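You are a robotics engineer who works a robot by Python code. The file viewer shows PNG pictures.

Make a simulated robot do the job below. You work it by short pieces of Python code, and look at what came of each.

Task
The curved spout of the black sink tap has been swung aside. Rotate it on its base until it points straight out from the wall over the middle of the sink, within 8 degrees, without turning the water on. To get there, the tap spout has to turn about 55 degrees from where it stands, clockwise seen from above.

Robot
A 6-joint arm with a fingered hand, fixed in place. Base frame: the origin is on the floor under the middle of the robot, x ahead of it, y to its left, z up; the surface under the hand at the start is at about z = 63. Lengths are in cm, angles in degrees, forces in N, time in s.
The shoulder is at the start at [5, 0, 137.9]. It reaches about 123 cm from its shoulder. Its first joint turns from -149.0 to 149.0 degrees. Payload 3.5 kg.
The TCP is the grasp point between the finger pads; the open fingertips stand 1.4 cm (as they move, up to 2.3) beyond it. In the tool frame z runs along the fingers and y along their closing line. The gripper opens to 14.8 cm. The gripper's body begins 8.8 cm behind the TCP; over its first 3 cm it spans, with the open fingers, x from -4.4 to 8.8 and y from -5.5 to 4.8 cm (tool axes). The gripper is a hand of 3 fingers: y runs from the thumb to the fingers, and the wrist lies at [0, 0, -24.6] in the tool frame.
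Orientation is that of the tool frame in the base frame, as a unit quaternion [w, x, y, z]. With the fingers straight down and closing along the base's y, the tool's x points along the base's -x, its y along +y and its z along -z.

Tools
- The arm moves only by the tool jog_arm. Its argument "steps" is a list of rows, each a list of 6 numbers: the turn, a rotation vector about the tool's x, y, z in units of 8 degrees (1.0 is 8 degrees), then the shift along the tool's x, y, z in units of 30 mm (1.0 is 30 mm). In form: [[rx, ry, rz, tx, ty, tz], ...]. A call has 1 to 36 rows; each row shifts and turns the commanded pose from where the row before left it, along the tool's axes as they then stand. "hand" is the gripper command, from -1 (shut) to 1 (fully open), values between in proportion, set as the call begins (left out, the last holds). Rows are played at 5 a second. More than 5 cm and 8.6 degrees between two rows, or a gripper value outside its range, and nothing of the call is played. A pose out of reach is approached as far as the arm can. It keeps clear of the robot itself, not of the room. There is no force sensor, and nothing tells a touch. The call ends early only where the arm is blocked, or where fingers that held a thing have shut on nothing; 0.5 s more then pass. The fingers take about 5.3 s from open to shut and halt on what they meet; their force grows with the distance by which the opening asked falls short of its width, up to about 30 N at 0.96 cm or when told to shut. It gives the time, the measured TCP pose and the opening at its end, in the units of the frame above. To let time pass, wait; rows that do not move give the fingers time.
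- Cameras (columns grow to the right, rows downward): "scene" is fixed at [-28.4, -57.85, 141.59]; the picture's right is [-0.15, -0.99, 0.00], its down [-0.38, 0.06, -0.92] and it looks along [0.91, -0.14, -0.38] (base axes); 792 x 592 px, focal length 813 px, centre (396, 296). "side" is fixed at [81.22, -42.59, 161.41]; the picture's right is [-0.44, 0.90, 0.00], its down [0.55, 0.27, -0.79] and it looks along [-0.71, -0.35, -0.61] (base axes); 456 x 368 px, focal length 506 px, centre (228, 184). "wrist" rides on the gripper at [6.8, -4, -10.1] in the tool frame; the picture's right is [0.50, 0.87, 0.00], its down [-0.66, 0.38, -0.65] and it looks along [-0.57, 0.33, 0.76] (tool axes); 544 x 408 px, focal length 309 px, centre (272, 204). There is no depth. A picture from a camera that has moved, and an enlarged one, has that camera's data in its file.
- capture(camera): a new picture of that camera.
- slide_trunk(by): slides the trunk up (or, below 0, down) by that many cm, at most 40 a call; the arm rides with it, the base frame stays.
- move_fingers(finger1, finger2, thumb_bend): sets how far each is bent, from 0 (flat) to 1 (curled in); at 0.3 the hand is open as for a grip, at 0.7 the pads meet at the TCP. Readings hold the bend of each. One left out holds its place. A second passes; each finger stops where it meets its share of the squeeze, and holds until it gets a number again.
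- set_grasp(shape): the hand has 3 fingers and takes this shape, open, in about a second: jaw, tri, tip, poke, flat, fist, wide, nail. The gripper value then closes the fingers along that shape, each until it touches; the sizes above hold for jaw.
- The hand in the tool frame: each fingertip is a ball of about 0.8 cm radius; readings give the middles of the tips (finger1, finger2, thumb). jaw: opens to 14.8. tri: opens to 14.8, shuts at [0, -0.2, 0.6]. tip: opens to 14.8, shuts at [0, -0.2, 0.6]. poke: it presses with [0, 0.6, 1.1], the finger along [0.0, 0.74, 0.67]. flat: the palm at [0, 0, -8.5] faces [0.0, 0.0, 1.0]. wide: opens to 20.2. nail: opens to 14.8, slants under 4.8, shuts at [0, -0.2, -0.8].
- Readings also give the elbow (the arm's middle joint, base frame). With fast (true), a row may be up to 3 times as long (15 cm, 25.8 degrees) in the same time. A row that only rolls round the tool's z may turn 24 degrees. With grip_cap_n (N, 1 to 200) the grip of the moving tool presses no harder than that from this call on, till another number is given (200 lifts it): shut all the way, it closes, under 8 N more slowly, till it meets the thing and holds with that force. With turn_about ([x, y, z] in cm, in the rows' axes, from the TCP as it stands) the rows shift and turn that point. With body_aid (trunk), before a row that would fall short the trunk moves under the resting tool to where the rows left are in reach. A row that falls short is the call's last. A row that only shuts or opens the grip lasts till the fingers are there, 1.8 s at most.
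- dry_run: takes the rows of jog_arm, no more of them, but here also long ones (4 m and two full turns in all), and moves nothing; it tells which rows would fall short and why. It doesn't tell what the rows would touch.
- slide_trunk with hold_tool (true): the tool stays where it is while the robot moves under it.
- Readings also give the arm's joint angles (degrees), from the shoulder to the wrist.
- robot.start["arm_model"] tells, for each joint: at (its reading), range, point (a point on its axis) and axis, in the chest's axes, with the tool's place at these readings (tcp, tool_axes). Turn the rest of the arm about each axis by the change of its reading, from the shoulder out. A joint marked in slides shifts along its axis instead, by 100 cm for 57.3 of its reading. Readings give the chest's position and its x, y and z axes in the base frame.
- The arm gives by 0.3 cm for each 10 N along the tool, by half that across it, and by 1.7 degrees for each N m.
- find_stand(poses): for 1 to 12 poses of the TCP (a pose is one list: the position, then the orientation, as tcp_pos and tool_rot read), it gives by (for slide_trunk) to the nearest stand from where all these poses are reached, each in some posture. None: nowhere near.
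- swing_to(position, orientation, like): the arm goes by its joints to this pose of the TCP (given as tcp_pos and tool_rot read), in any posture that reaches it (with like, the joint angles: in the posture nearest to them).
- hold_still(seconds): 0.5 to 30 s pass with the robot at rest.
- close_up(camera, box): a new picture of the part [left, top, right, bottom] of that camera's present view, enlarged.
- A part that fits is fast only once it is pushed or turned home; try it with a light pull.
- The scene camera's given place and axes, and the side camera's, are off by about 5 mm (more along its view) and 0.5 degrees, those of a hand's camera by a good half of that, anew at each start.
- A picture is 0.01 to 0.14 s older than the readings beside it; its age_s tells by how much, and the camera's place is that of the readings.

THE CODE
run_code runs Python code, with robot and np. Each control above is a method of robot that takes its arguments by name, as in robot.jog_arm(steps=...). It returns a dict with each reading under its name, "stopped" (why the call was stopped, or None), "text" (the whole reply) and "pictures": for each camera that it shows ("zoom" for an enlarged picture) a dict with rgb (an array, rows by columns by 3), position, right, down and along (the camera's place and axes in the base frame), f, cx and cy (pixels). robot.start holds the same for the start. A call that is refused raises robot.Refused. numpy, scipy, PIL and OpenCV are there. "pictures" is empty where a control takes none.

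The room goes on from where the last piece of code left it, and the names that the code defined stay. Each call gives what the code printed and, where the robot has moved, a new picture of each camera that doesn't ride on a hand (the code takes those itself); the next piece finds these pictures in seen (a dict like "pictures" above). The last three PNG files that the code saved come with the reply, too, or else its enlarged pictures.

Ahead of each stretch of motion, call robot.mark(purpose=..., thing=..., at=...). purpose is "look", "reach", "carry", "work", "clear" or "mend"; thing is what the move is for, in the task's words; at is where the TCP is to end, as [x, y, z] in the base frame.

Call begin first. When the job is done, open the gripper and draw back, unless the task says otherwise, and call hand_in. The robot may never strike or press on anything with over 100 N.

Request:
begin()

```text
The code runs in /workdir/runs/start0.
t: 0.0
tcp_pos: [39.28, -44.29, 113.41]
tool_rot: [0.0, 0.0, 1.0, 0.0]
finger_gap: 14.77
shape: jaw
bend: [0.3, 0.3, 0.3]
fingertips: [[7.06, 4.11, 0.66], [-7.05, 4.16, 0.52], [0.05, -8.21, 0.64]]
joint angles: [52.3, 0.0, 3.7, 3.1, 0.0, -90.0, -142.3]
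elbow: [32.98, -36.62, 137.85]
trunk travel left (down, up): [-89.4, 7.6]
chest position: [-0.04, 0.09, 137.94]
chest axes: [[1.0, 0.0, 0.0], [0.0, 1.0, 0.0], [0.0, 0.0, 1.0]]
at 0 s; pictures: scene, side
```

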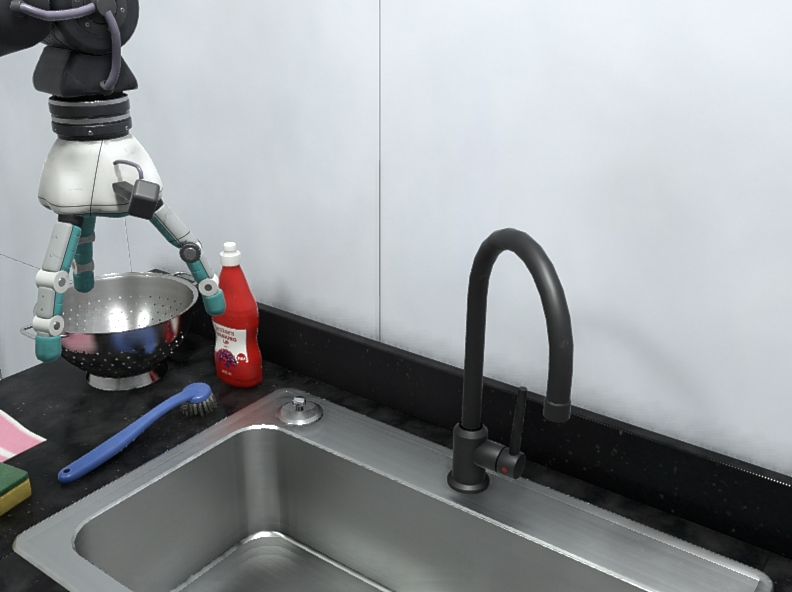

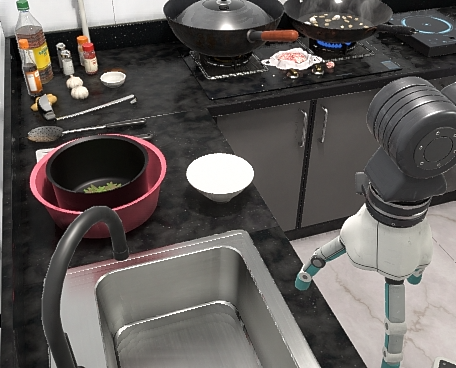

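```python
from PIL import Image
print(robot.start.keys())
print(robot.start['arm_model'])
for k,p in robot.start['pictures'].items():
    print(k,{a:b for a,b in p.items() if a!='rgb'})
w=robot.capture(camera='wrist')
print({a:b for a,b in w['pictures']['wrist'].items() if a!='rgb'})
Image.fromarray(w['pictures']['wrist']['rgb']).save('w0.png')
z1=robot.close_up(camera='scene',box=[380,210,660,510])
z2=robot.close_up(camera='side',box=[0,180,240,368])
for n,z in (('z1',z1),('z2',z2)):
    p=z['pictures']['zoom'];print({a:b for a,b in p.items() if a!='rgb'},p['rgb'].shape)
    Image.fromarray(p['rgb']).save(n+'.png')
```

```text
dict_keys(['stopped', 'text', 't', 'tcp_pos', 'tool_rot', 'finger_gap', 'shape', 'bend', 'fingertips', 'joint angles', 'elbow', 'trunk travel left (down, up)', 'chest position', 'chest axes', 'pictures', 'arm_model'])
{'at': [52.28, 0.0, 3.75, 3.11, -0.01, -90.0, -142.28], 'range': [[-147.0, 147.0], [0.0, 0.0], [0.0, 16.0], [0.0, 16.0], [-164.0, 164.0], [-115.0, 115.0], [-172.0, 172.0]], 'point': [[5.0, 0.0, -10.99], [5.0, 0.0, 0.01], [28.58, -30.48, 0.01], [33.13, -36.36, 0.01], [33.13, -36.36, 0.01], [39.25, -44.27, 0.01], [39.25, -44.27, -6.49]], 'axis': [[0.0, 0.0, -1.0], [0.0, 0.0, 0.0], [0.6118, -0.791, 0.0], [0.6118, -0.791, 0.0], [0.6118, -0.791, 0.0], [-0.791, -0.6118, 0.0001], [-0.0001, -0.0001, -1.0]], 'slides': [False, False, True, True, False, False, False], 'tcp': [39.24, -44.27, -24.56], 'tool_axes': [[-1.0, 0.0001, 0.0001], [0.0, 1.0, -0.0001], [-0.0001, -0.0001, -1.0]]}
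scene {'position': array([-28.4 , -57.85, 141.59]), 'right': array([-0.1548, -0.9879,  0.    ]), 'down': array([-0.3762,  0.059 , -0.9247]), 'along': array([ 0.9135, -0.1432, -0.3808]), 'f': 813.3, 'cx': 396.0, 'cy': 296.0, 'age_s': 0.099}
wrist {'position': array([ 32.25, -48.14, 123.43]), 'right': array([-4.999e-01,  8.662e-01,  4.000e-04]), 'down': array([0.6551, 0.3778, 0.6543]), 'along': array([ 0.5665,  0.3273, -0.7563]), 'f': 309.3, 'cx': 272.0, 'cy': 204.0, 'age_s': 0.111}
side {'position': array([ 81.22, -42.59, 161.41]), 'right': array([-0.4426,  0.8967,  0.    ]), 'down': array([ 0.5511,  0.272 , -0.7889]), 'along': array([-0.7074, -0.3491, -0.6145]), 'f': 505.5, 'cx': 228.0, 'cy': 184.0, 'age_s': 0.108}
{'position': array([ 32.25, -48.14, 123.43]), 'right': array([-4.999e-01,  8.662e-01,  4.000e-04]), 'down': array([0.6551, 0.3778, 0.6543]), 'along': array([ 0.5665,  0.3273, -0.7563]), 'f': 309.3, 'cx': 272.0, 'cy': 204.0, 'age_s': 0.111}
{'position': array([-28.4 , -57.85, 141.59]), 'right': array([-0.1548, -0.9879,  0.    ]), 'down': array([-0.3762,  0.059 , -0.9247]), 'along': array([ 0.9135, -0.1432, -0.3808]), 'f': 1604.8, 'cx': 151.3, 'cy': 169.7, 'age_s': 0.099} (592, 792, 3)
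{'position': array([ 81.22, -42.59, 161.41]), 'right': array([-0.4426,  0.8967,  0.    ]), 'down': array([ 0.5511,  0.272 , -0.7889]), 'along': array([-0.7074, -0.3491, -0.6145]), 'f': 960.5, 'cx': 433.2, 'cy': 18.4, 'age_s': 0.108} (368, 456, 3)
at 0 s; pictures: w0.png, z1.png, z2.png
```

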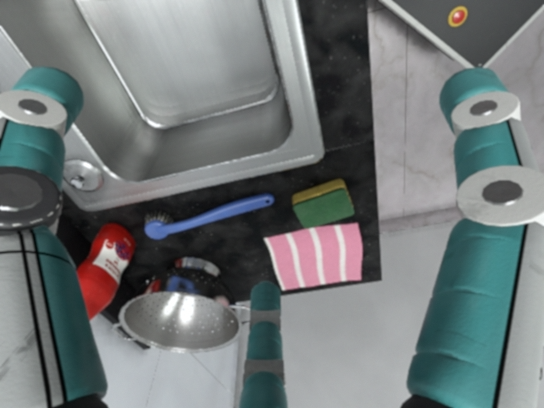

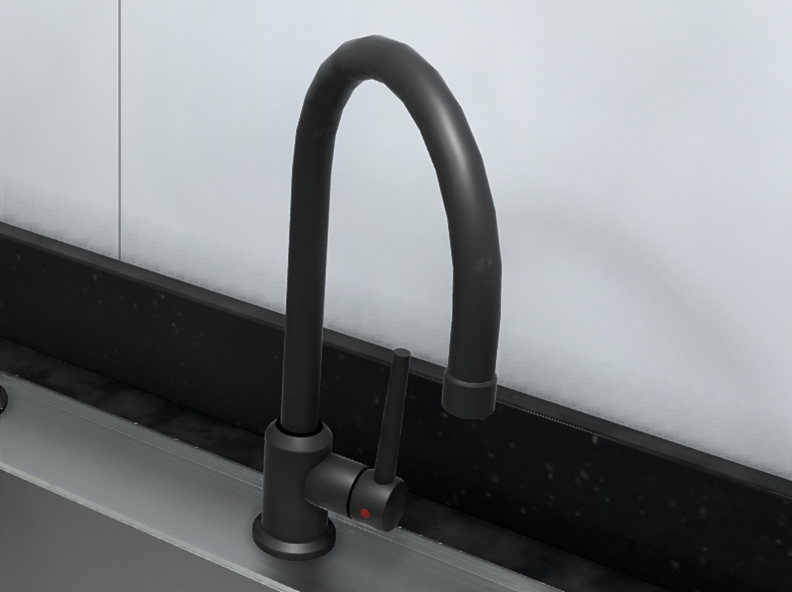

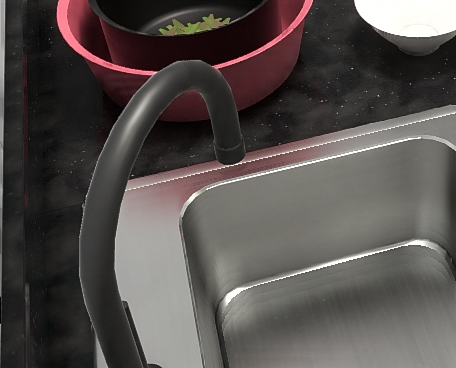

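```python
S=robot.start['pictures']['scene'];D=robot.start['pictures']['side'];W=w['pictures']['wrist']
Z1=z1['pictures']['zoom'];Z2=z2['pictures']['zoom']
def ray(p,u,v):
    d=p['along']+p['right']*(u-p['cx'])/p['f']+p['down']*(v-p['cy'])/p['f']
    return np.array(p['position']),d/np.linalg.norm(d)
def tri(*rs):
    A=np.zeros((3,3));b=np.zeros(3)
    for o,d in rs:
        M=np.eye(3)-np.outer(d,d);A+=M;b+=M@o
    x=np.linalg.solve(A,b)
    return x,[np.linalg.norm(np.cross(x-o,d)) for o,d in rs]
def proj(p,x):
    q=np.array(x)-p['position'];z=q@p['along']
    return np.array([p['cx']+p['f']*(q@p['right'])/z,p['cy']+p['f']*(q@p['down'])/z]).T
def onz(p,u,v,z):
    o,d=ray(p,u,v);return o+d*(z-o[2])/d[2]
np.set_printoptions(precision=2,suppress=True)
print('nozzle',tri(ray(Z1,468,405),ray(Z2,231,155)))
print('plug',tri(ray(S,300,403),ray(W,78,180)))
print('brush hole',tri(ray(S,67,474),ray(W,268,201)))
print('sink corner',tri(ray(S,14,546),ray(W,322,158)))
print('sink corner far back',tri(ray(S,770,583),ray(D,48,273)))
z3=robot.close_up(camera='scene',box=[0,360,400,592]);z4=robot.close_up(camera='scene',box=[392,360,792,592]);z5=robot.close_up(camera='side',box=[0,200,340,368])
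for n,z in (('z3',z3),('z4',z4),('z5',z5)):
    p=z['pictures']['zoom'];print({a:b for a,b in p.items() if a!='rgb'},p['rgb'].shape)
    Image.fromarray(p['rgb']).save(n+'.png')
```

```text
nozzle (array([ 36.75, -83.9 , 101.03]), [np.float64(0.1396885059581552), np.float64(0.1396885059581704)])
plug (array([ 72.6 , -60.04,  84.1 ]), [np.float64(0.048513807872809074), np.float64(0.04851380787281824)])
brush hole (array([ 63.44, -30.55,  81.55]), [np.float64(0.3971376468997042), np.float64(0.3971376468997144)])
sink corner (array([ 52.07, -26.83,  79.98]), [np.float64(0.34107079058270506), np.float64(0.34107079058270795)])
sink corner far back (array([  33.  , -108.21,   80.79]), [np.float64(0.601662367819421), np.float64(0.6016623678194486)])
{'position': array([-28.4 , -57.85, 141.59]), 'right': array([-0.15, -0.99,  0.  ]), 'down': array([-0.38,  0.06, -0.92]), 'along': array([ 0.91, -0.14, -0.38]), 'f': 1610.2, 'cx': 784.1, 'cy': 5.9, 'age_s': 0.099} (592, 792, 3)
{'position': array([-28.4 , -57.85, 141.59]), 'right': array([-0.15, -0.99,  0.  ]), 'down': array([-0.38,  0.06, -0.92]), 'along': array([ 0.91, -0.14, -0.38]), 'f': 1610.2, 'cx': 7.9, 'cy': 5.9, 'age_s': 0.099} (592, 792, 3)
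{'position': array([ 81.22, -42.59, 161.41]), 'right': array([-0.44,  0.9 ,  0.  ]), 'down': array([ 0.55,  0.27, -0.79]), 'along': array([-0.71, -0.35, -0.61]), 'f': 678.0, 'cx': 305.8, 'cy': 121.2, 'age_s': 0.108} (368, 456, 3)
at 0 s; pictures: z3.png, z4.png, z5.png
```

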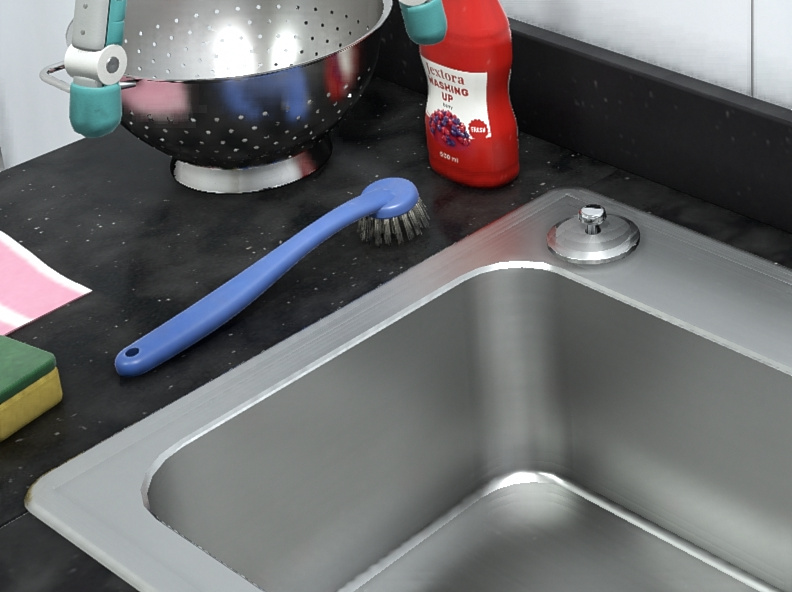

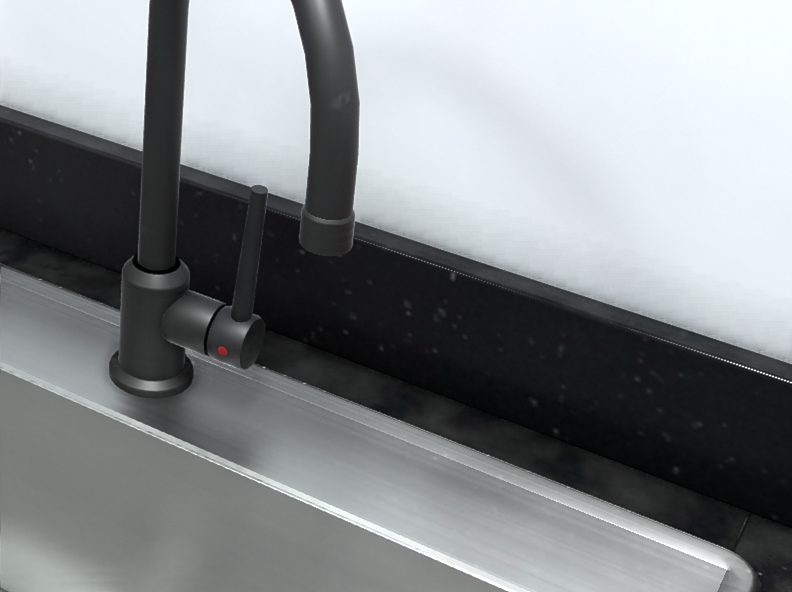

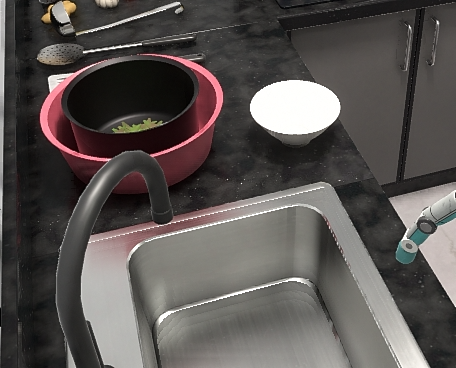

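```python
Z3=z3['pictures']['zoom'];Z4=z4['pictures']['zoom'];Z5=z5['pictures']['zoom']
def ang(a,b): d=b-a;return np.degrees(np.arctan2(d[1],d[0]))
for zz in (80.0,80.6,81.2):
    print('z',zz)
    a=onz(Z4,0,264,zz);b=onz(Z4,720,546,zz);print('back rim',a,b,ang(a,b))
    a=onz(Z4,0,368,zz);b=onz(Z4,505,590,zz);print('bowl back',a,b,ang(a,b))
    a=onz(Z3,545,194,zz);b=onz(Z3,40,478,zz);print('left rim',a,b,ang(a,b))
    a=onz(Z5,90,236,zz);b=onz(Z5,322,182,zz);print('right rim',a,b,ang(a,b))
    a=onz(Z5,333,188,zz);b=onz(Z5,428,366,zz);print('front rim',a,b,ang(a,b))
    print('base',onz(Z4,151,375,zz))
a=onz(Z4,0,104,90);b=onz(Z4,790,357,90);print('upstand',a,b,ang(a,b))
# silhouette of spout
za=robot.close_up(camera='scene',box=[440,215,600,435]);ZA=za['pictures']['zoom']
zb=robot.close_up(camera='side',box=[20,195,160,368]);ZB=zb['pictures']['zoom']
Image.fromarray(ZA['rgb']).save('za.png');Image.fromarray(ZB['rgb']).resize((912,736),Image.LANCZOS).save('zb.png')
```

```text
z 80.0
back rim [ 71.02 -72.86  80.  ] [  35.68 -107.79   80.  ] -135.3323175076664
bowl back [ 58.39 -70.94  80.  ] [ 34.31 -94.55  80.  ] -135.5644299748063
left rim [ 84.06 -56.54  80.  ] [ 54.24 -26.61  80.  ] 134.8936473096682
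right rim [  29.72 -106.63   80.  ] [  1.79 -78.62  80.  ] 134.92006934100812
front rim [  2.32 -76.26  80.  ] [ 27.98 -50.67  80.  ] 44.93253891453838
base [ 56.13 -80.45  80.  ]
z 80.6
back rim [ 70.05 -72.71  80.6 ] [  35.05 -107.31   80.6 ] -135.3323175076664
bowl back [ 57.55 -70.81  80.6 ] [ 33.7  -94.19  80.6 ] -135.5644299748063
left rim [ 82.96 -56.55  80.6 ] [ 53.44 -26.92  80.6 ] 134.8936473096682
right rim [  30.1  -106.16   80.6 ] [  2.38 -78.36  80.6 ] 134.92006934100812
front rim [  2.9  -76.02  80.6 ] [ 28.37 -50.61  80.6 ] 44.93253891453837
base [ 55.3  -80.23  80.6 ]
z 81.2
back rim [ 69.08 -72.56  81.2 ] [  34.43 -106.82   81.2 ] -135.3323175076664
bowl back [ 56.7  -70.68  81.2 ] [ 33.09 -93.83  81.2 ] -135.5644299748063
left rim [ 81.87 -56.57  81.2 ] [ 52.63 -27.22  81.2 ] 134.89364730966824
right rim [  30.48 -105.68   81.2 ] [  2.96 -78.09  81.2 ] 134.92006934100812
front rim [  3.49 -75.77  81.2 ] [ 28.76 -50.55  81.2 ] 44.93253891453837
base [ 54.48 -80.01  81.2 ]
upstand [ 76.79 -73.75  90.  ] [  38.59 -111.9    90.  ] -135.0458048075435
at 0 s; pictures: za.png, zb.png
```

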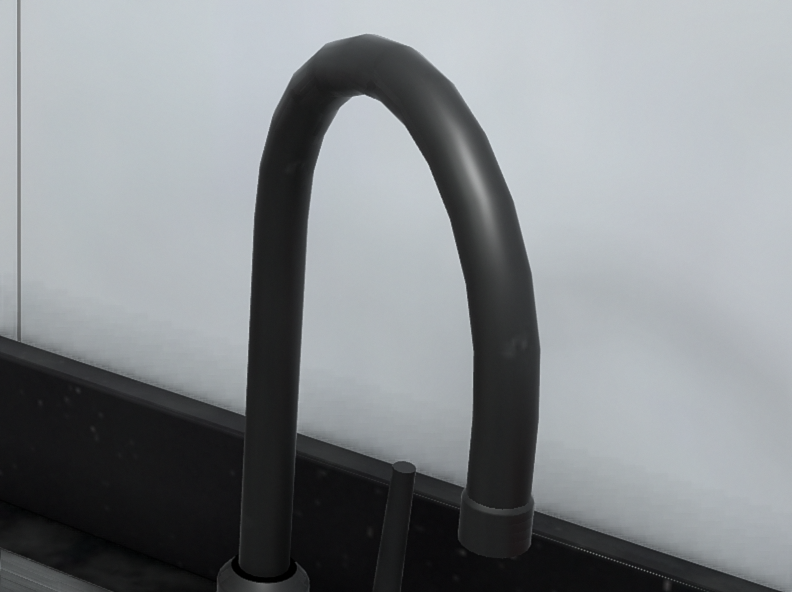

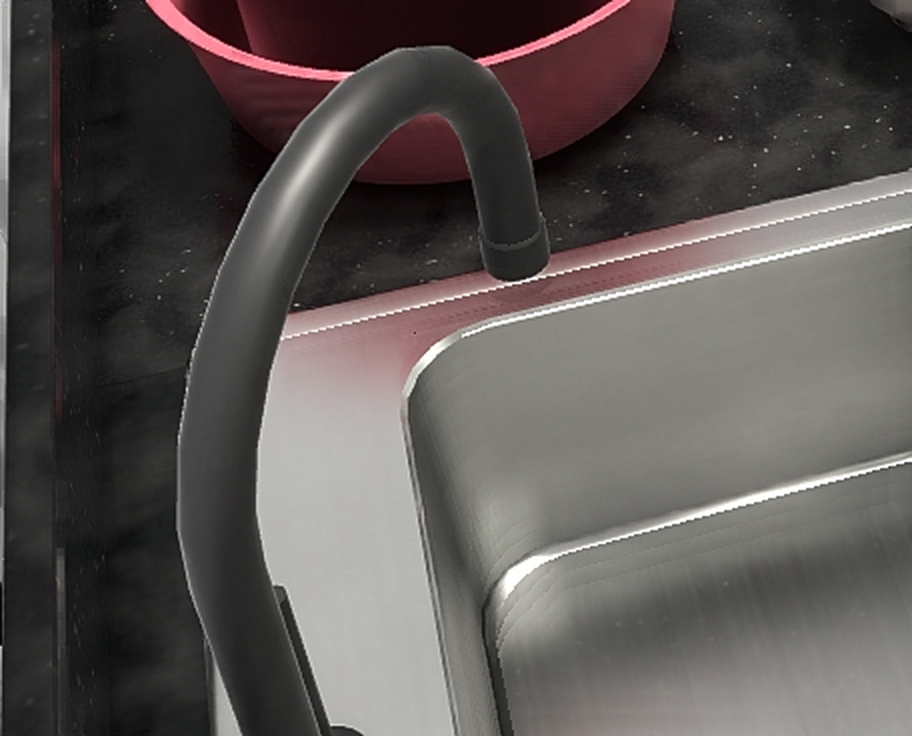

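```python
from scipy.optimize import least_squares
import cv2
def curve(q,n=200):
    ax,ay,h,R,zc,zn,r=q
    u=np.array([np.cos(np.radians(h)),np.sin(np.radians(h)),0]);A=np.array([ax,ay,0]);e=np.array([0,0,1.])
    P=[A+e*z for z in np.linspace(86,zc,n)]
    P+=[A+u*(R-R*np.cos(t))+e*(zc+R*np.sin(t)) for t in np.linspace(0,np.pi,2*n)]
    P+=[A+u*2*R+e*z for z in np.linspace(zc,zn,n)]
    return np.array(P)
ptsA=[(240,550),(291,550),(246,400),(298,400),(253,235),(308,235),(260,168),(273,112),(295,74),(328,46),(366,33),(411,46),(453,84),(486,135),(511,194),(532,270),(540,348),(474,350),(467,290),(452,225),(430,165),(404,122),(365,95),(335,112),(537,450),(470,450)]
ptsB=[(178,520),(257,520),(180,440),(191,367),(218,275),(257,190),(302,125),(387,54),(450,46),(515,108),(532,160),(475,190),(440,113),(365,160),(325,225),(295,285),(242,730),(215,665),(280,622)]
rays=[ray(ZA,*p) for p in ptsA]+[ray(ZB,p[0]/2,p[1]/2) for p in ptsB]
def res(q):
    C=curve(q);out=[]
    for o,d in rays: out.append(np.min(np.linalg.norm(np.cross(C-o,d),axis=1))-q[6])
    for o,d in (ray(ZA,494,540),ray(ZB,517/2,260/2)): out+=list(np.cross(C[-1]-o,d))
    return out
f=least_squares(res,[55.3,-80.2,191,9.5,107,101,1.2],diff_step=1e-4);Q=f.x;print(Q,np.round(f.fun,2))
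print('lever top',tri(ray(ZA,404,467),ray(ZB,272/2,592/2)))
```

```text
[ 55.49 -80.44 190.43   9.51 105.98 100.99   1.12] [ 0.11 -0.04  0.08 -0.04  0.03  0.07 -0.04  0.01 -0.07 -0.12  0.03  0.05
  0.01 -0.   -0.01  0.01 -0.04  0.05  0.05  0.03 -0.02 -0.03  0.08  0.03
  0.    0.06 -0.04 -0.   -0.02  0.01  0.03  0.03 -0.02  0.03  0.09 -0.05
 -0.02  0.01 -0.04 -0.04 -0.01 -0.09 -0.07  0.01 -0.08  0.08  0.08  0.07
 -0.14  0.05  0.07]
lever top (array([ 50.61, -85.18,  96.36]), [np.float64(0.23194744178601856), np.float64(0.23194744178605878)])
at 0 s; pictures: none, as the robot has not moved
```

```python
from scipy.spatial.transform import Rotation as Rot, Slerp
def Rq(q): return Rot.from_quat([q[1],q[2],q[3],q[0]]).as_matrix()
def qR(R): q=Rot.from_matrix(R).as_quat();return [q[3],q[0],q[1],q[2]]
e=np.array([0,0,1.])
TILT=35
def gpose(h,back=0.,Q=Q,tilt=TILT,yoff=0.6,zoff=0.4):
    ax,ay,_,R,zc,zn,r=Q;t=np.radians(tilt)
    u=np.array([np.cos(np.radians(h)),np.sin(np.radians(h)),0])
    n=u*np.sin(t)+e*np.cos(t);x=u*np.cos(t)-e*np.sin(t);z=-n;y=np.cross(z,x)
    G=np.array([ax,ay,zc])+u*R+n*R
    return G+y*yoff+n*(back+zoff),np.column_stack([x,y,z])
def rows(p0,R0,poses):
    out=[]
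    for p,R in poses:
        out.append([float(v) for v in list(np.degrees(Rot.from_matrix(R0.T@R).as_rotvec())/8)+list(R0.T@(p-p0)/3)]);p0,R0=p,R
    return out
def ease(n):
    s=np.arange(1,n+1)/n;return s*s*(3-2*s)
def line(p0,R0,p1,R1,n):
    sl=Slerp([0,1],Rot.from_matrix([R0,R1]))
    return [(p0+(p1-p0)*s,sl(min(s,1)).as_matrix()) for s in ease(n)]
p0=np.array(robot.start['tcp_pos']);R0=Rq(robot.start['tool_rot'])
pre=gpose(Q[2],6.5);g=gpose(Q[2]);end=gpose(135);out=gpose(135,10)
print(pre,g,end,out,sep='\n')
path=line(p0,R0,*pre,16)+line(*pre,*g,4)+[gpose(Q[2]+(135-Q[2])*s) for s in ease(12)]+line(*end,*out,4)
print(robot.dry_run(steps=rows(p0,R0,path))['text'])
print(robot.find_stand(poses=[[float(v) for v in list(p)+qR(R)] for p,R in (pre,g,end,out)])['text'])
C=curve(Q)
tips=np.array([[7.1,4.1,.6],[-7.1,4.1,.6],[0,-8.2,.6],[5,2.9,1.5],[-5,2.9,1.5],[0,-5.8,1.5]])
print([round(min(np.min(np.linalg.norm(C-(p+R@t),axis=1)) for t in tips)-1.92,1) for p,R in path[:20]])
```

```text
(array([ 36.77, -83.27, 119.42]), array([[-0.81, -0.18,  0.56],
       [-0.15,  0.98,  0.1 ],
       [-0.57, -0.  , -0.82]]))
(array([ 40.44, -82.6 , 114.1 ]), array([[-0.81, -0.18,  0.56],
       [-0.15,  0.98,  0.1 ],
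       [-0.57, -0.  , -0.82]]))
(array([ 45.17, -69.27, 114.1 ]), array([[-0.58,  0.71,  0.41],
       [ 0.58,  0.71, -0.41],
       [-0.57,  0.  , -0.82]]))
(array([ 41.11, -65.21, 122.29]), array([[-0.58,  0.71,  0.41],
       [ 0.58,  0.71, -0.41],
       [-0.57,  0.  , -0.82]]))
would fall short: row 2, 4, 5, 6, 7, 8, 9, 10, 11, 12, 13, 14, 17, 18, 19, 20, 25, 26, 27, 28, 29, 30, 31, 33, 34, 35, 36 (row 2: the arm can't take that pose from this posture; short by 0.7 cm and 1.0 degrees; no clear posture reaches the last pose from here; it does with the tool turned by [-11.0, -11.0, 0.0] degrees about the base axes; with body_aid the robot looks for a place from which the rows are in reach)
fingertips at the last pose, as now bent (base frame): [[40.1, -58.4, 117.6], [48.3, -66.7, 125.8], [35.5, -71.3, 121.7]]
by: None
[np.float64(28.2), np.float64(26.9), np.float64(25.0), np.float64(22.6), np.float64(19.7), np.float64(16.4), np.float64(13.0), np.float64(9.6), np.float64(6.3), np.float64(3.5), np.float64(2.3), np.float64(2.0), np.float64(2.9), np.float64(4.2), np.float64(5.2), np.float64(5.2), np.float64(4.4), np.float64(2.8), np.float64(1.8), np.float64(1.6)]
at 0 s; pictures: scene, side
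```

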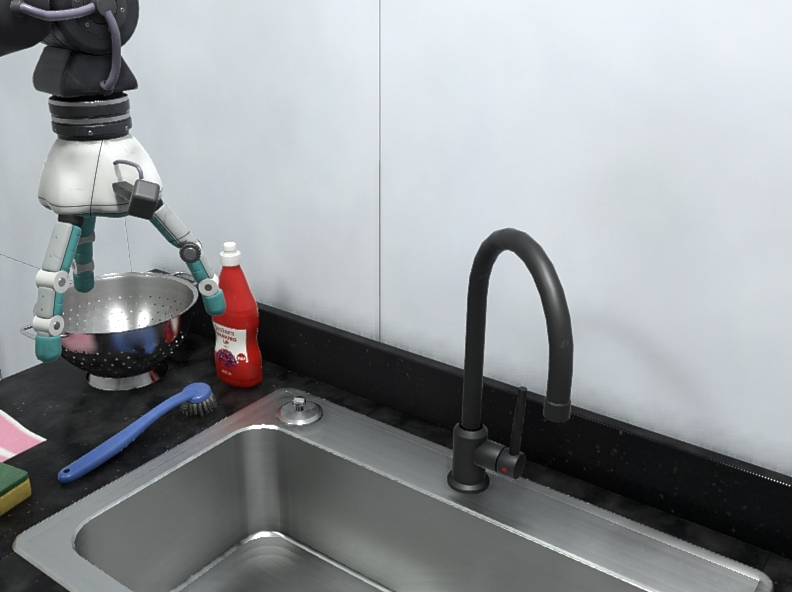

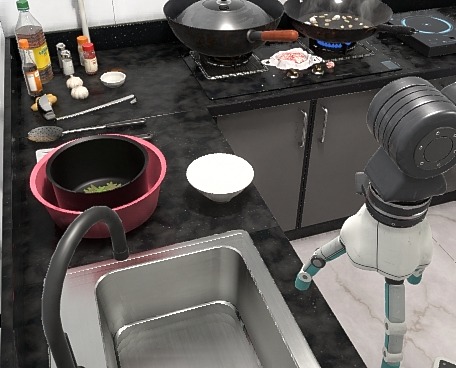

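```python
print([round((p-24.6*R[:,2])[2],2) for p,R in path])
for dz in (0.3,1,2,4,-1,-2,-4):
    print(dz,robot.dry_run(steps=[[0,0,0,0,0,-dz/3]])['text'].split('\n')[0])
zw=(p0-24.6*R0[:,2])[2]
def level(path,zw): return [(p+e*(zw-(p-24.6*R[:,2])[2]),R) for p,R in path]
print(robot.dry_run(steps=rows(p0,R0,level(path,zw)))['text'])
for ps in ([pre],[g],[g,end],[out]):
    print(robot.find_stand(poses=[[float(v) for v in list(p)+qR(R)] for p,R in ps])['text'])
```

```text
[np.float64(138.08), np.float64(138.26), np.float64(138.53), np.float64(138.84), np.float64(139.16), np.float64(139.45), np.float64(139.7), np.float64(139.87), np.float64(139.97), np.float64(140.0), np.float64(139.96), np.float64(139.88), np.float64(139.78), np.float64(139.67), np.float64(139.6), np.float64(139.57), np.float64(138.74), np.float64(136.91), np.float64(135.08), np.float64(134.25), np.float64(134.25), np.float64(134.25), np.float64(134.25), np.float64(134.25), np.float64(134.25), np.float64(134.25), np.float64(134.25), np.float64(134.25), np.float64(134.25), np.float64(134.25), np.float64(134.25), np.float64(134.25), np.float64(135.53), np.float64(138.34), np.float64(141.16), np.float64(142.44)]
0.3 would fall short: row 1 (row 1: the arm can't take that pose from this posture; short by 0.3 cm and 0.0 degrees; no clear posture reaches the last pose from here; with body_aid the robot looks for a place from which the rows are in reach)
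1 would fall short: row 1 (row 1: the arm can't take that pose from this posture; short by 1.0 cm and 0.0 degrees; no clear posture reaches the last pose from here; with body_aid the robot looks for a place from which the rows are in reach)
2 would fall short: row 1 (row 1: the arm can't take that pose from this posture; short by 2.0 cm and 0.0 degrees; no clear posture reaches the last pose from here; with body_aid the robot looks for a place from which the rows are in reach)
4 would fall short: row 1 (row 1: the arm can't take that pose from this posture; short by 4.1 cm and 0.0 degrees; no clear posture reaches the last pose from here; with body_aid the robot looks for a place from which the rows are in reach)
-1 would fall short: row 1 (row 1: the arm can't take that pose from this posture; short by 1.0 cm and 0.0 degrees; no clear posture reaches the last pose from here; with body_aid the robot looks for a place from which the rows are in reach)
-2 would fall short: row 1 (row 1: the arm can't take that pose from this posture; short by 2.0 cm and 0.0 degrees; no clear posture reaches the last pose from here; with body_aid the robot looks for a place from which the rows are in reach)
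-4 would fall short: row 1 (row 1: the arm can't take that pose from this posture; short by 3.9 cm and 0.0 degrees; no clear posture reaches the last pose from here; with body_aid the robot looks for a place from which the rows are in reach)
would fall short: row 12, 13, 15, 20 (row 12: joint 6 at its end (1 is at the shoulder); short by 2.1 cm and 2.0 degrees; another posture of the arm reaches the last pose; with body_aid the robot looks for a place from which the rows are in reach)
fingertips at the last pose, as now bent (base frame): [[40.1, -58.4, 113.2], [48.3, -66.7, 121.4], [35.5, -71.2, 117.3]]
by: None
by: None
by: None
by: None
at 0 s; pictures: scene, side
```

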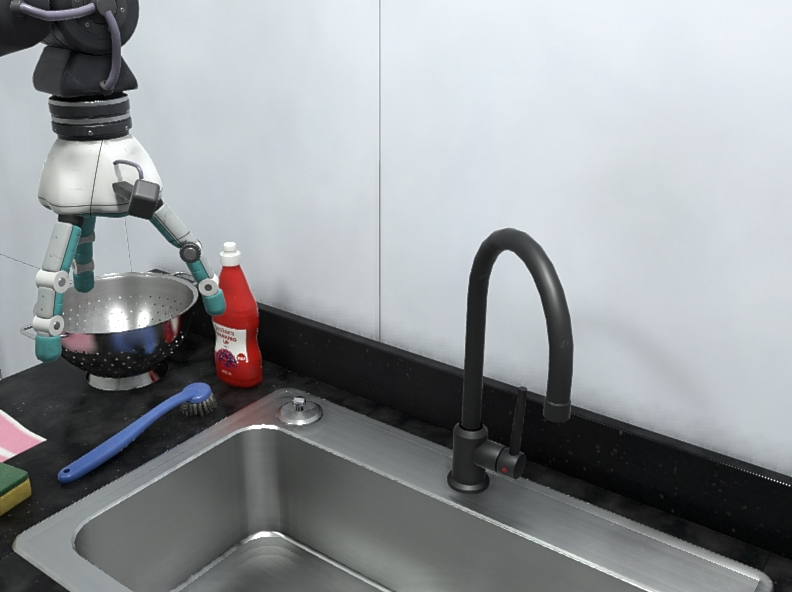

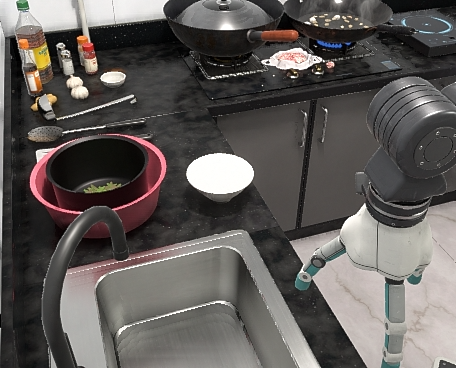

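```python
M=robot.start['arm_model'];chest=np.array([0,0,137.94])
def fk(j):
    p=np.array(M['tcp']);R=np.array(M['tool_axes']).T
    for i in range(6,-1,-1):
        d=j[i]-M['at'][i];a=np.array(M['axis'][i]);c=np.array(M['point'][i])
        if M['slides'][i]: p=p+a*d*100/57.3
        else:
            T=Rot.from_rotvec(a*np.radians(d)).as_matrix();p=c+T@(p-c);R=T@R
    return p+chest,R
def full(v): return [v[0],0,v[1]/2,v[1]/2,v[2],v[3],v[4]]
def ik(p,R,v0=(60,15,0,-90,-150)):
    def r(v):
        a,B=fk(full(v));return list(a-p)+list(30*Rot.from_matrix(B.T@R).as_rotvec())
    s=least_squares(r,v0);return s.x,np.linalg.norm(s.fun)
L=24.57;zw=p0[2]+L
def gp(h,outw=0.,roll=4.,Q=Q,yoff=0.6,zoff=0.5):
    t=np.degrees(np.arccos((zw-Q[4])/(Q[3]+zoff+L)))
    p,R=gpose(h,0,Q,t,yoff,zoff)
    u=np.array([np.cos(np.radians(h)),np.sin(np.radians(h)),0])
    return p+u*outw,R@Rot.from_rotvec([0,0,np.radians(roll)]).as_matrix()
for a in ((Q[2],8,10),(Q[2],0,4),(170,0,4),(150,0,4),(135,0,4),(135,14,4)):
    print(a,gp(*a)[0],ik(*gp(*a)))
T=np.array(robot.start['fingertips'])@R0.T+p0
zc=robot.close_up(camera='scene',box=[10,200,250,380])['pictures']['zoom'];zd=robot.close_up(camera='side',box=[280,230,440,368])['pictures']['zoom']
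for n,z in (('c',zc),('d',zd)):
    im=z['rgb'].copy()
    for t in T:
        c=proj(z,t);rr=z['f']*0.8/((t-z['position'])@z['along']);cv2.circle(im,(int(c[0]),int(c[1])),int(rr),(255,0,0),1)
    Image.fromarray(im).save(n+'.png')
```

```text
(np.float64(190.43240973672954), 8, 10) [ 34.43 -83.7  115.24] (array([  76.65,   25.08,   22.25,  -88.89, -167.3 ]), np.float64(0.03055994992456023))
(np.float64(190.43240973672954), 0, 4) [ 42.3  -82.26 115.24] (array([  71.47,   25.52,   22.08,  -86.94, -168.5 ]), np.float64(0.03067598791066753))
(170, 0, 4) [ 42.49 -77.54 115.24] (array([  69.55,   21.22,   19.45,  -78.92, -147.45]), np.float64(0.030792704870491308))
(150, 0, 4) [ 44.27 -73.27 115.24] (array([  65.55,   17.98,   13.4 ,  -72.03, -123.68]), np.float64(0.031047187843448808))
(135, 0, 4) [ 46.51 -70.61 115.24] (array([  61.4 ,   16.58,    6.6 ,  -68.67, -103.64]), np.float64(0.03133228437755834))
(135, 14, 4) [ 36.61 -60.71 115.24] (array([  65.2 ,    8.96,    8.05,  -69.16, -107.68]), np.float64(0.03127134503917114))
at 0 s; pictures: c.png, d.png
```

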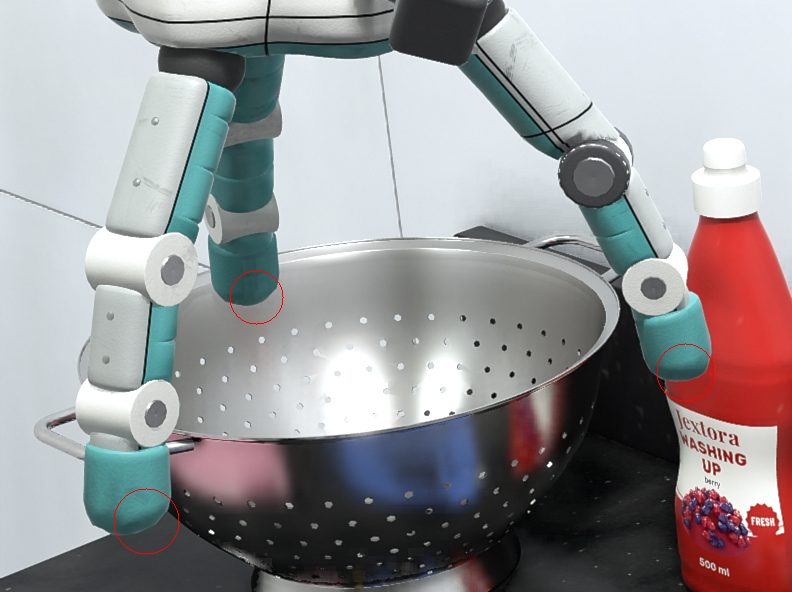

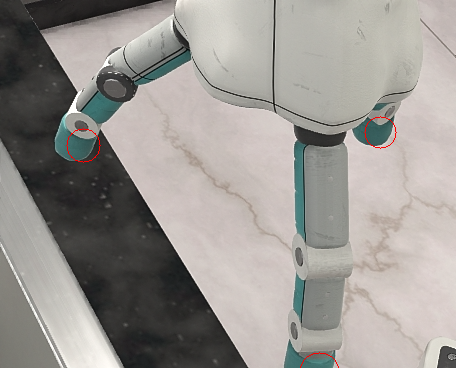

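```python
def fix(p,du,dv):
    p=dict(p);w=-p['down']*du+p['right']*dv
    Tm=Rot.from_rotvec(w).as_matrix()
    for k in ('right','down','along'): p[k]=Tm@p[k]
    return p
fs=lambda p:fix(p,-14/zc['f'],-20/zc['f']);fd=lambda p:fix(p,-7/zd['f'],-2.5/zd['f'])
print(proj(fs(zc),T[0])-proj(zc,T[0]),proj(fd(zd),T[2])-proj(zd,T[2]))
rays=[ray(fs(ZA),*p) for p in ptsA]+[ray(fd(ZB),p[0]/2,p[1]/2) for p in ptsB]
def res(q):
    C=curve(q);out=[]
    for o,d in rays: out.append(np.min(np.linalg.norm(np.cross(C-o,d),axis=1))-q[6])
    for o,d in (ray(fs(ZA),494,540),ray(fd(ZB),517/2,260/2)): out+=list(np.cross(C[-1]-o,d))
    return out
f=least_squares(res,Q,diff_step=1e-4);Q1=f.x;print(Q1,np.std(f.fun))
pre=gp(Q1[2],8,10,Q1);g=gp(Q1[2],0,4,Q1)
def bez(P,s): return (1-s)**2*P[0]+2*s*(1-s)*P[1]+s*s*P[2]
sl=Slerp([0,1],Rot.from_matrix([R0,pre[1]]))
mid=np.array([28.,-78.,115.])
path1=level([(bez([p0,mid,pre[0]],s),sl(min(s,1)).as_matrix()) for s in ease(18)],zw+0.03)
path2=level(line(*pre,*g,6),zw+0.03)
C=curve(Q1)
def tipsr(r): return np.array([[r*.866,r/2,1.2],[-r*.866,r/2,1.2],[0,-r,1.2]])
for p,R in path1+path2: print(p,[round(float(np.min(np.linalg.norm(C-(p+R@t),axis=1))-2.1),1) for t in tipsr(6.4)],ik(p,R)[0])
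print(robot.dry_run(steps=rows(p0,R0,path1+path2+[gp(Q1[2]+(135-Q1[2])*s,0,4,Q1) for s in ease(12)]))['text'])
```

```text
[-15.89 -19.67] [-7.23 -2.81]
[ 54.82 -80.77 190.08   9.5  105.42 100.41   1.12] 0.07840779817107646
[ 39.08 -44.89 113.41] [40.1, 38.2, 29.8] [  52.86    7.07    0.15  -89.92 -142.87]
[ 38.53 -46.57 113.41] [38.5, 36.6, 28.2] [  54.51    7.6     0.61  -89.71 -144.52]
[ 37.7  -49.13 113.42] [36.2, 34.2, 25.8] [  56.91    8.47    1.34  -89.43 -146.92]
[ 36.71 -52.35 113.43] [33.2, 31.3, 22.8] [  59.73    9.65    2.32  -89.14 -149.76]
[ 35.65 -56.01 113.46] [29.8, 27.9, 19.3] [  62.68   11.1     3.53  -88.9  -152.73]
[ 34.61 -59.89 113.51] [26.3, 24.2, 15.7] [  65.51   12.74    4.93  -88.73 -155.59]
[ 33.67 -63.8  113.57] [22.9, 20.5, 12.2] [  68.07   14.5     6.46  -88.65 -158.17]
[ 32.91 -67.56 113.66] [19.8, 16.9, 8.9] [  70.26   16.29    8.07  -88.63 -160.39]
[ 32.37 -71.03 113.77] [17.0, 13.6, 6.3] [  72.05   18.01    9.72  -88.66 -162.21]
[ 32.06 -74.12 113.9 ] [14.6, 10.6, 4.4] [  73.46   19.6    11.37  -88.72 -163.64]
[ 32.   -76.76 114.04] [12.6, 8.1, 3.6] [  74.51   21.01   12.98  -88.78 -164.7 ]
[ 32.15 -78.93 114.2 ] [11.0, 6.0, 3.6] [  75.24   22.2    14.49  -88.82 -165.45]
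[ 32.47 -80.64 114.35] [9.7, 4.4, 4.0] [  75.71   23.17   15.89  -88.84 -165.94]
[ 32.9  -81.91 114.5 ] [8.7, 3.2, 4.5] [  75.98   23.91   17.11  -88.84 -166.23]
[ 33.36 -82.81 114.64] [7.8, 2.3, 4.9] [  76.11   24.46   18.14  -88.81 -166.37]
[ 33.78 -83.39 114.74] [7.2, 1.8, 5.2] [  76.14   24.83   18.92  -88.77 -166.42]
[ 34.08 -83.72 114.81] [6.8, 1.5, 5.4] [  76.14   25.05   19.42  -88.74 -166.43]
[ 34.19 -83.82 114.84] [6.7, 1.4, 5.4] [  76.13   25.12   19.59  -88.73 -166.43]
[ 34.77 -83.72 114.84] [6.2, 1.3, 5.1] [  75.74   25.14   19.58  -88.6  -166.51]
[ 36.23 -83.46 114.84] [5.2, 1.1, 4.4] [  74.78   25.21   19.56  -88.27 -166.71]
[ 38.12 -83.12 114.84] [3.9, 1.1, 3.9] [  73.53   25.32   19.52  -87.86 -166.98]
[ 40.02 -82.79 114.84] [2.8, 1.2, 3.7] [  72.29   25.46   19.47  -87.44 -167.26]
[ 41.48 -82.53 114.84] [2.3, 1.4, 3.7] [  71.35   25.57   19.43  -87.13 -167.47]
[ 42.06 -82.43 114.84] [2.2, 1.5, 3.7] [  70.97   25.63   19.41  -87.   -167.56]
every row is in reach
fingertips at the last pose, as now bent (base frame): [[45.0, -63.6, 111.9], [53.7, -73.7, 116.7], [40.1, -76.8, 114.0]]
at 0 s; pictures: scene, side
```

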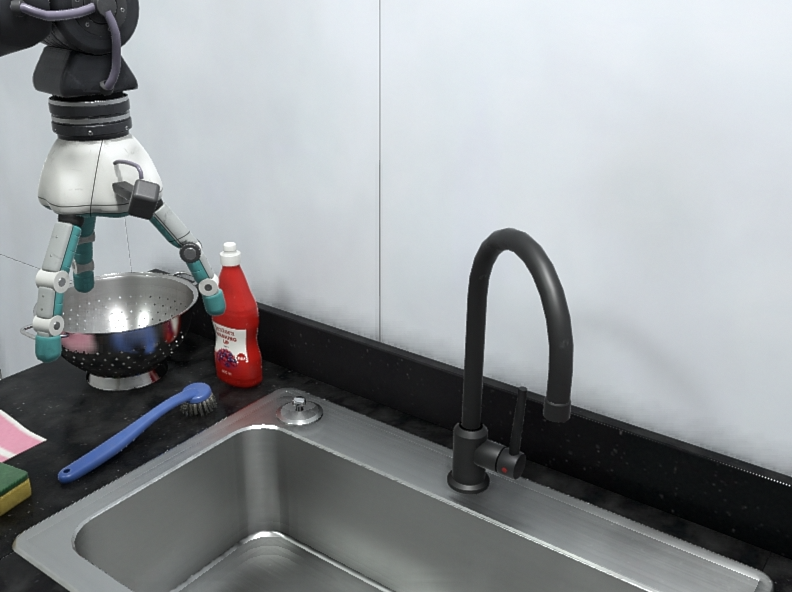

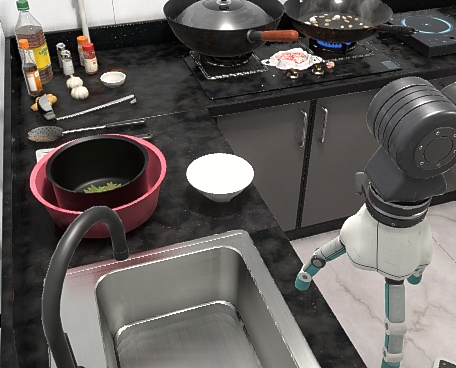

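```python
pre=gp(Q1[2],8,8,Q1,yoff=2.0)
sl=Slerp([0,1],Rot.from_matrix([R0,pre[1]]))
mid=np.array([29.,-76.,115.])
path1=level([(bez([p0,mid,pre[0]],s),sl(min(s,1)).as_matrix()) for s in ease(18)],zw+0.03)
print(ik(*pre),min(float(np.min(np.linalg.norm(C-(p+R@t),axis=1))-2.1) for t in tipsr(6.4) for p,R in path1))
st=rows(p0,R0,path1)
d=robot.dry_run(steps=st)['text'];print(d)
assert d.startswith('every row')
robot.mark(purpose='reach',thing='tap spout',at=[float(v) for v in g[0]])
r1=robot.jog_arm(steps=st,hand=0.5);print(r1['text']);print(path1[-1][0],qR(path1[-1][1]))
W1=robot.capture(camera='wrist')['pictures']['wrist']
def overlay(p,q,name,k=2):
    im=cv2.resize(p['rgb'],None,fx=k,fy=k,interpolation=cv2.INTER_CUBIC)
    for c in proj(p,curve(q,15)): cv2.circle(im,(int(c[0]*k),int(c[1]*k)),2,(255,0,0),-1)
    Image.fromarray(im).save(name)
overlay(W1,Q1,'w1.png')
```

```text
(array([  76.07,   24.32,   19.59,  -88.71, -168.37]), np.float64(0.030669170563831182)) 2.7726032325522714
every row is in reach
fingertips at the last pose, as now bent (base frame): [[27.2, -78.5, 112.0], [40.6, -78.1, 116.8], [34.5, -90.6, 113.8]]
t: 4.2
tcp_pos: [33.87, -82.38, 114.87]
tool_rot: [0.167, -0.017, 0.986, 0.025]
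finger_gap: 10.8
shape: jaw
bend: [0.4, 0.4, 0.41]
fingertips: [[5.51, 3.21, 0.65], [-5.45, 3.21, 0.62], [0.06, -6.27, 0.59]]
joint angles: [76.1, 0.0, 12.4, 11.8, 19.3, -88.4, -168.2]
elbow: [23.36, -73.87, 137.84]
joints allow a turn about the tool's z of: [340.0, 0.0]
trunk travel left (down, up): [-89.4, 7.6]
chest position: [-0.0, -0.03, 138.04]
chest axes: [[1.0, 0.0, 0.0], [0.0, 1.0, 0.0001], [0.0, -0.0001, 1.0]]
[ 33.94 -82.45 114.84] [np.float64(0.16822391172870282), np.float64(-0.017843304141673292), np.float64(0.9852240295518053), np.float64(0.026757122672377034)]
at 4 s; pictures: scene, side, w1.png
```

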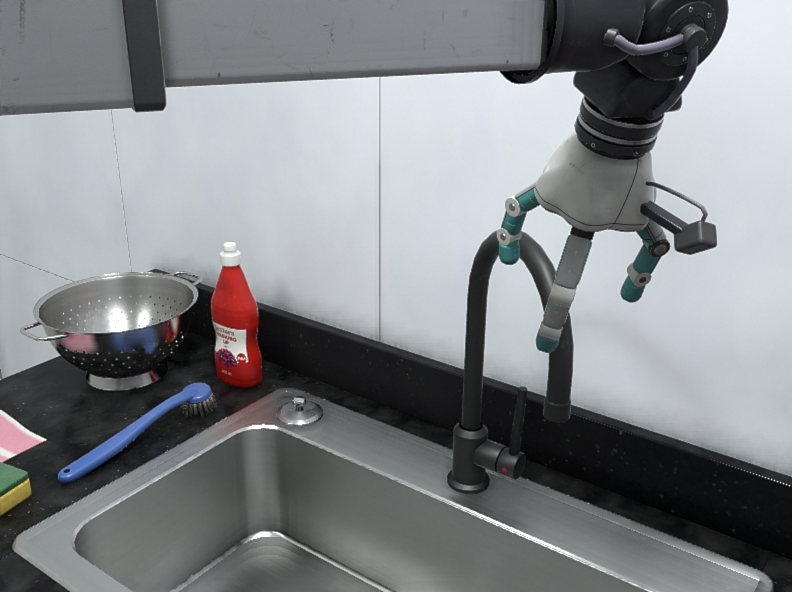

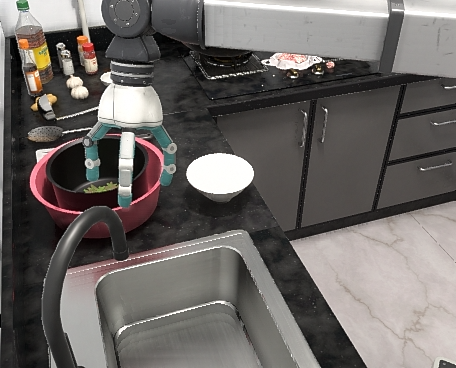

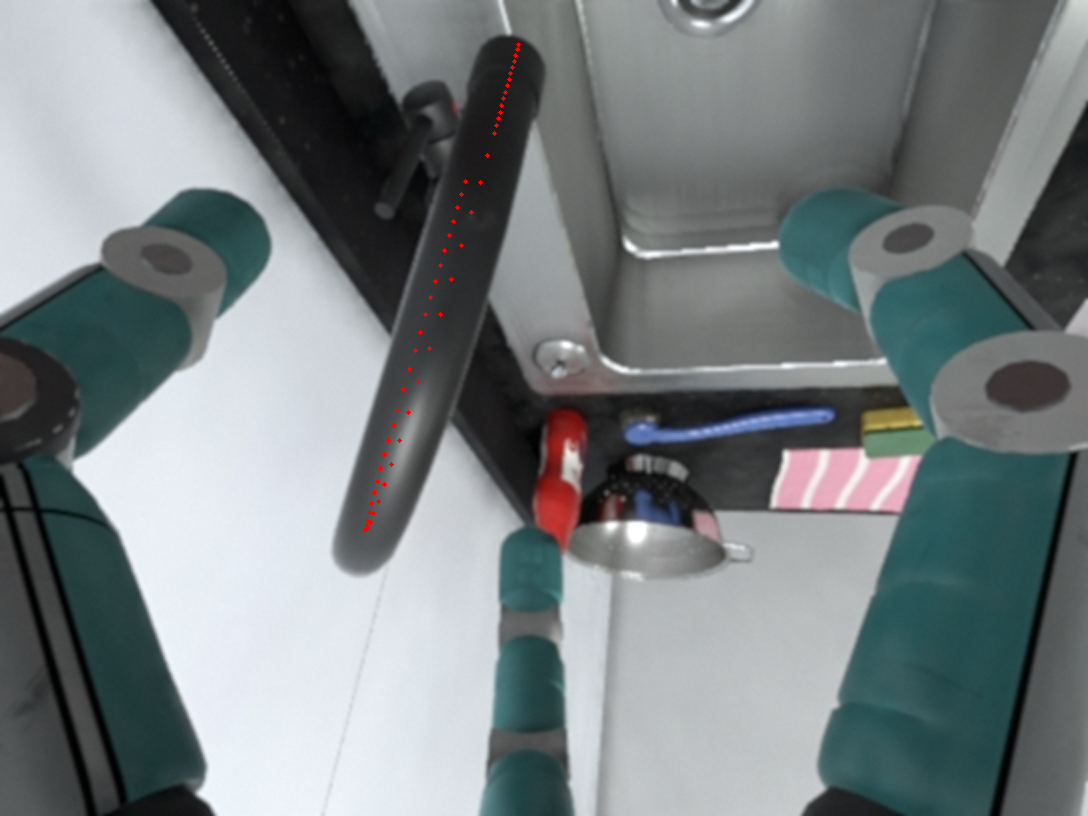

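```python
ptsW=[(333,545),(358,575),(388,555),(436,460),(370,415),(467,365),(392,330),(500,255),(524,165),(345,495),(412,515)]
T1=np.array(r1['fingertips'])@Rq(r1['tool_rot']).T+np.array(r1['tcp_pos'])
print(proj(W1,T1)*2)
rays=[ray(fs(ZA),*p) for p in ptsA]+[ray(fd(ZB),p[0]/2,p[1]/2) for p in ptsB]+[ray(W1,p[0]/2,p[1]/2) for p in ptsW]*5
def res2(q):
    C=curve(q);o,d=ray(W1,510/2,62/2)
    return res(q)+list(2*np.cross(C[-1]-o,d))
f=least_squares(res2,Q1,diff_step=1e-4);Q2=f.x;print(Q2,np.std(f.fun))
ze=robot.close_up(camera='scene',box=[460,190,700,370])['pictures']['zoom'];zf=robot.close_up(camera='side',box=[50,130,200,270])['pictures']['zoom']
for n,z in (('c',fs(ze)),('d',fd(zf))):
    im=z['rgb'].copy()
    for t in T1:
        c=proj(z,t);rr=z['f']*0.8/((t-z['position'])@z['along']);cv2.circle(im,(int(c[0]),int(c[1])),int(rr),(255,0,0),1)
    Image.fromarray(im).save(n+'.png')
```

```text
[[837.98 218.62]
 [541.29 540.26]
 [241.38 218.8 ]]
[ 54.74 -80.74 190.15   9.32 105.83 100.76   1.14] 0.13022795880497132
at 4 s; pictures: c.png, d.png
```

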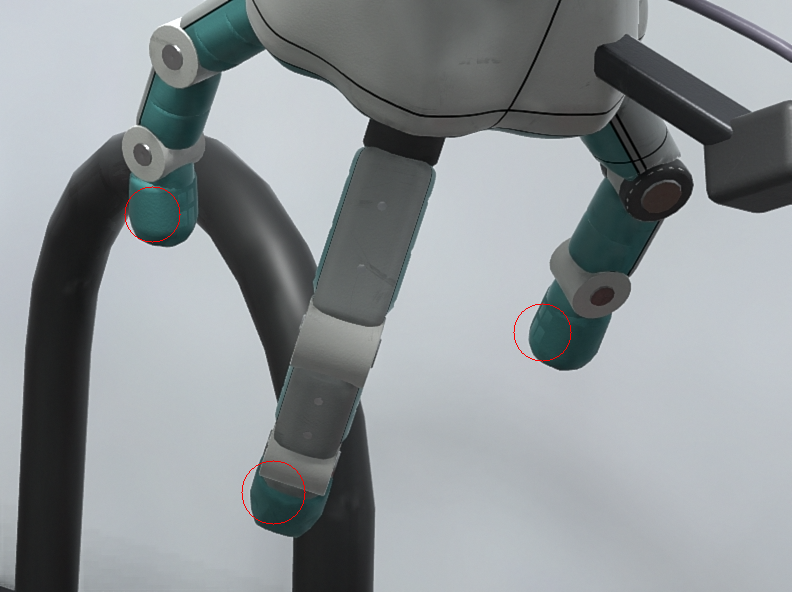

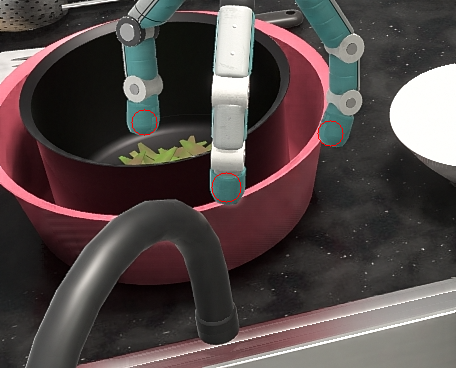

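```python
Q3=np.array([54.85,-80.6,190.15,9.45,105.7,100.7,1.12])
zw=138.03
G=lambda h,o=0.,yoff=0.6:gp(h,o,3,Q3,yoff=yoff,zoff=0.3)
g=G(Q3[2]);print(g[0],ik(*g))
cur=path1[-1]
path2=level(line(*cur,*g,6),zw)
st=rows(*cur,path2)
d=robot.dry_run(steps=st)['text'];print(d)
assert d.startswith('every row')
robot.mark(purpose='reach',thing='tap spout',at=[float(v) for v in g[0]])
r2=robot.jog_arm(steps=st,hand=0.25);print(r2['text'])
assert r2['stopped'] is None and np.linalg.norm(np.array(r2['tcp_pos'])-g[0])<0.5
r3=robot.jog_arm(steps=[[0]*6]*6,hand=-1,grip_cap_n=15);print(r3['text'])
W2=robot.capture(camera='wrist')['pictures']['wrist'];overlay(W2,Q3,'w2.png')
Image.fromarray(robot.close_up(camera='scene',box=[430,170,650,335])['pictures']['zoom']['rgb']).save('c.png')
Image.fromarray(robot.close_up(camera='side',box=[30,150,160,270])['pictures']['zoom']['rgb']).save('d.png')
```

```text
[ 42.22 -82.25 114.88] (array([  70.84,   25.57,   19.42,  -86.98, -168.51]), np.float64(0.07896267559733572))
every row is in reach
fingertips at the last pose, as now bent (base frame): [[36.8, -79.6, 112.4], [47.1, -78.4, 116.1], [43.2, -88.4, 114.1]]
t: 5.9
tcp_pos: [42.23, -82.17, 114.68]
tool_rot: [0.168, -0.062, 0.984, 0.019]
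finger_gap: 9.11
shape: jaw
bend: [0.46, 0.45, 0.45]
fingertips: [[4.62, 2.62, 0.6], [-4.62, 2.72, 0.63], [-0.04, -5.43, 0.56]]
joint angles: [70.8, 0.0, 13.0, 12.5, 19.2, -86.9, -168.5]
elbow: [30.82, -74.18, 138.04]
joints allow a turn about the tool's z of: [340.0, 0.0]
trunk travel left (down, up): [-89.4, 7.6]
chest position: [-0.0, -0.03, 138.01]
chest axes: [[1.0, 0.0, 0.0], [0.0, 1.0, 0.0001], [0.0, -0.0001, 1.0]]
t: 11.1
tcp_pos: [42.32, -82.12, 114.74]
tool_rot: [0.168, -0.062, 0.984, 0.019]
finger_gap: 2.21
shape: jaw
bend: [0.7, 0.71, 0.61]
fingertips: [[0.95, 0.71, 0.24], [-0.33, 0.68, 0.48], [-0.02, -2.61, 0.56]]
joint angles: [70.7, 0.0, 13.0, 12.5, 19.3, -86.9, -168.5]
elbow: [30.94, -74.0, 138.01]
joints allow a turn about the tool's z of: [340.0, 0.0]
trunk travel left (down, up): [-89.4, 7.6]
chest position: [0.04, -0.04, 138.0]
chest axes: [[1.0, 0.0001, -0.0003], [-0.0001, 1.0, 0.0002], [0.0003, -0.0002, 1.0]]
at 11 s; pictures: scene, side, w2.png, c.png, d.png
```

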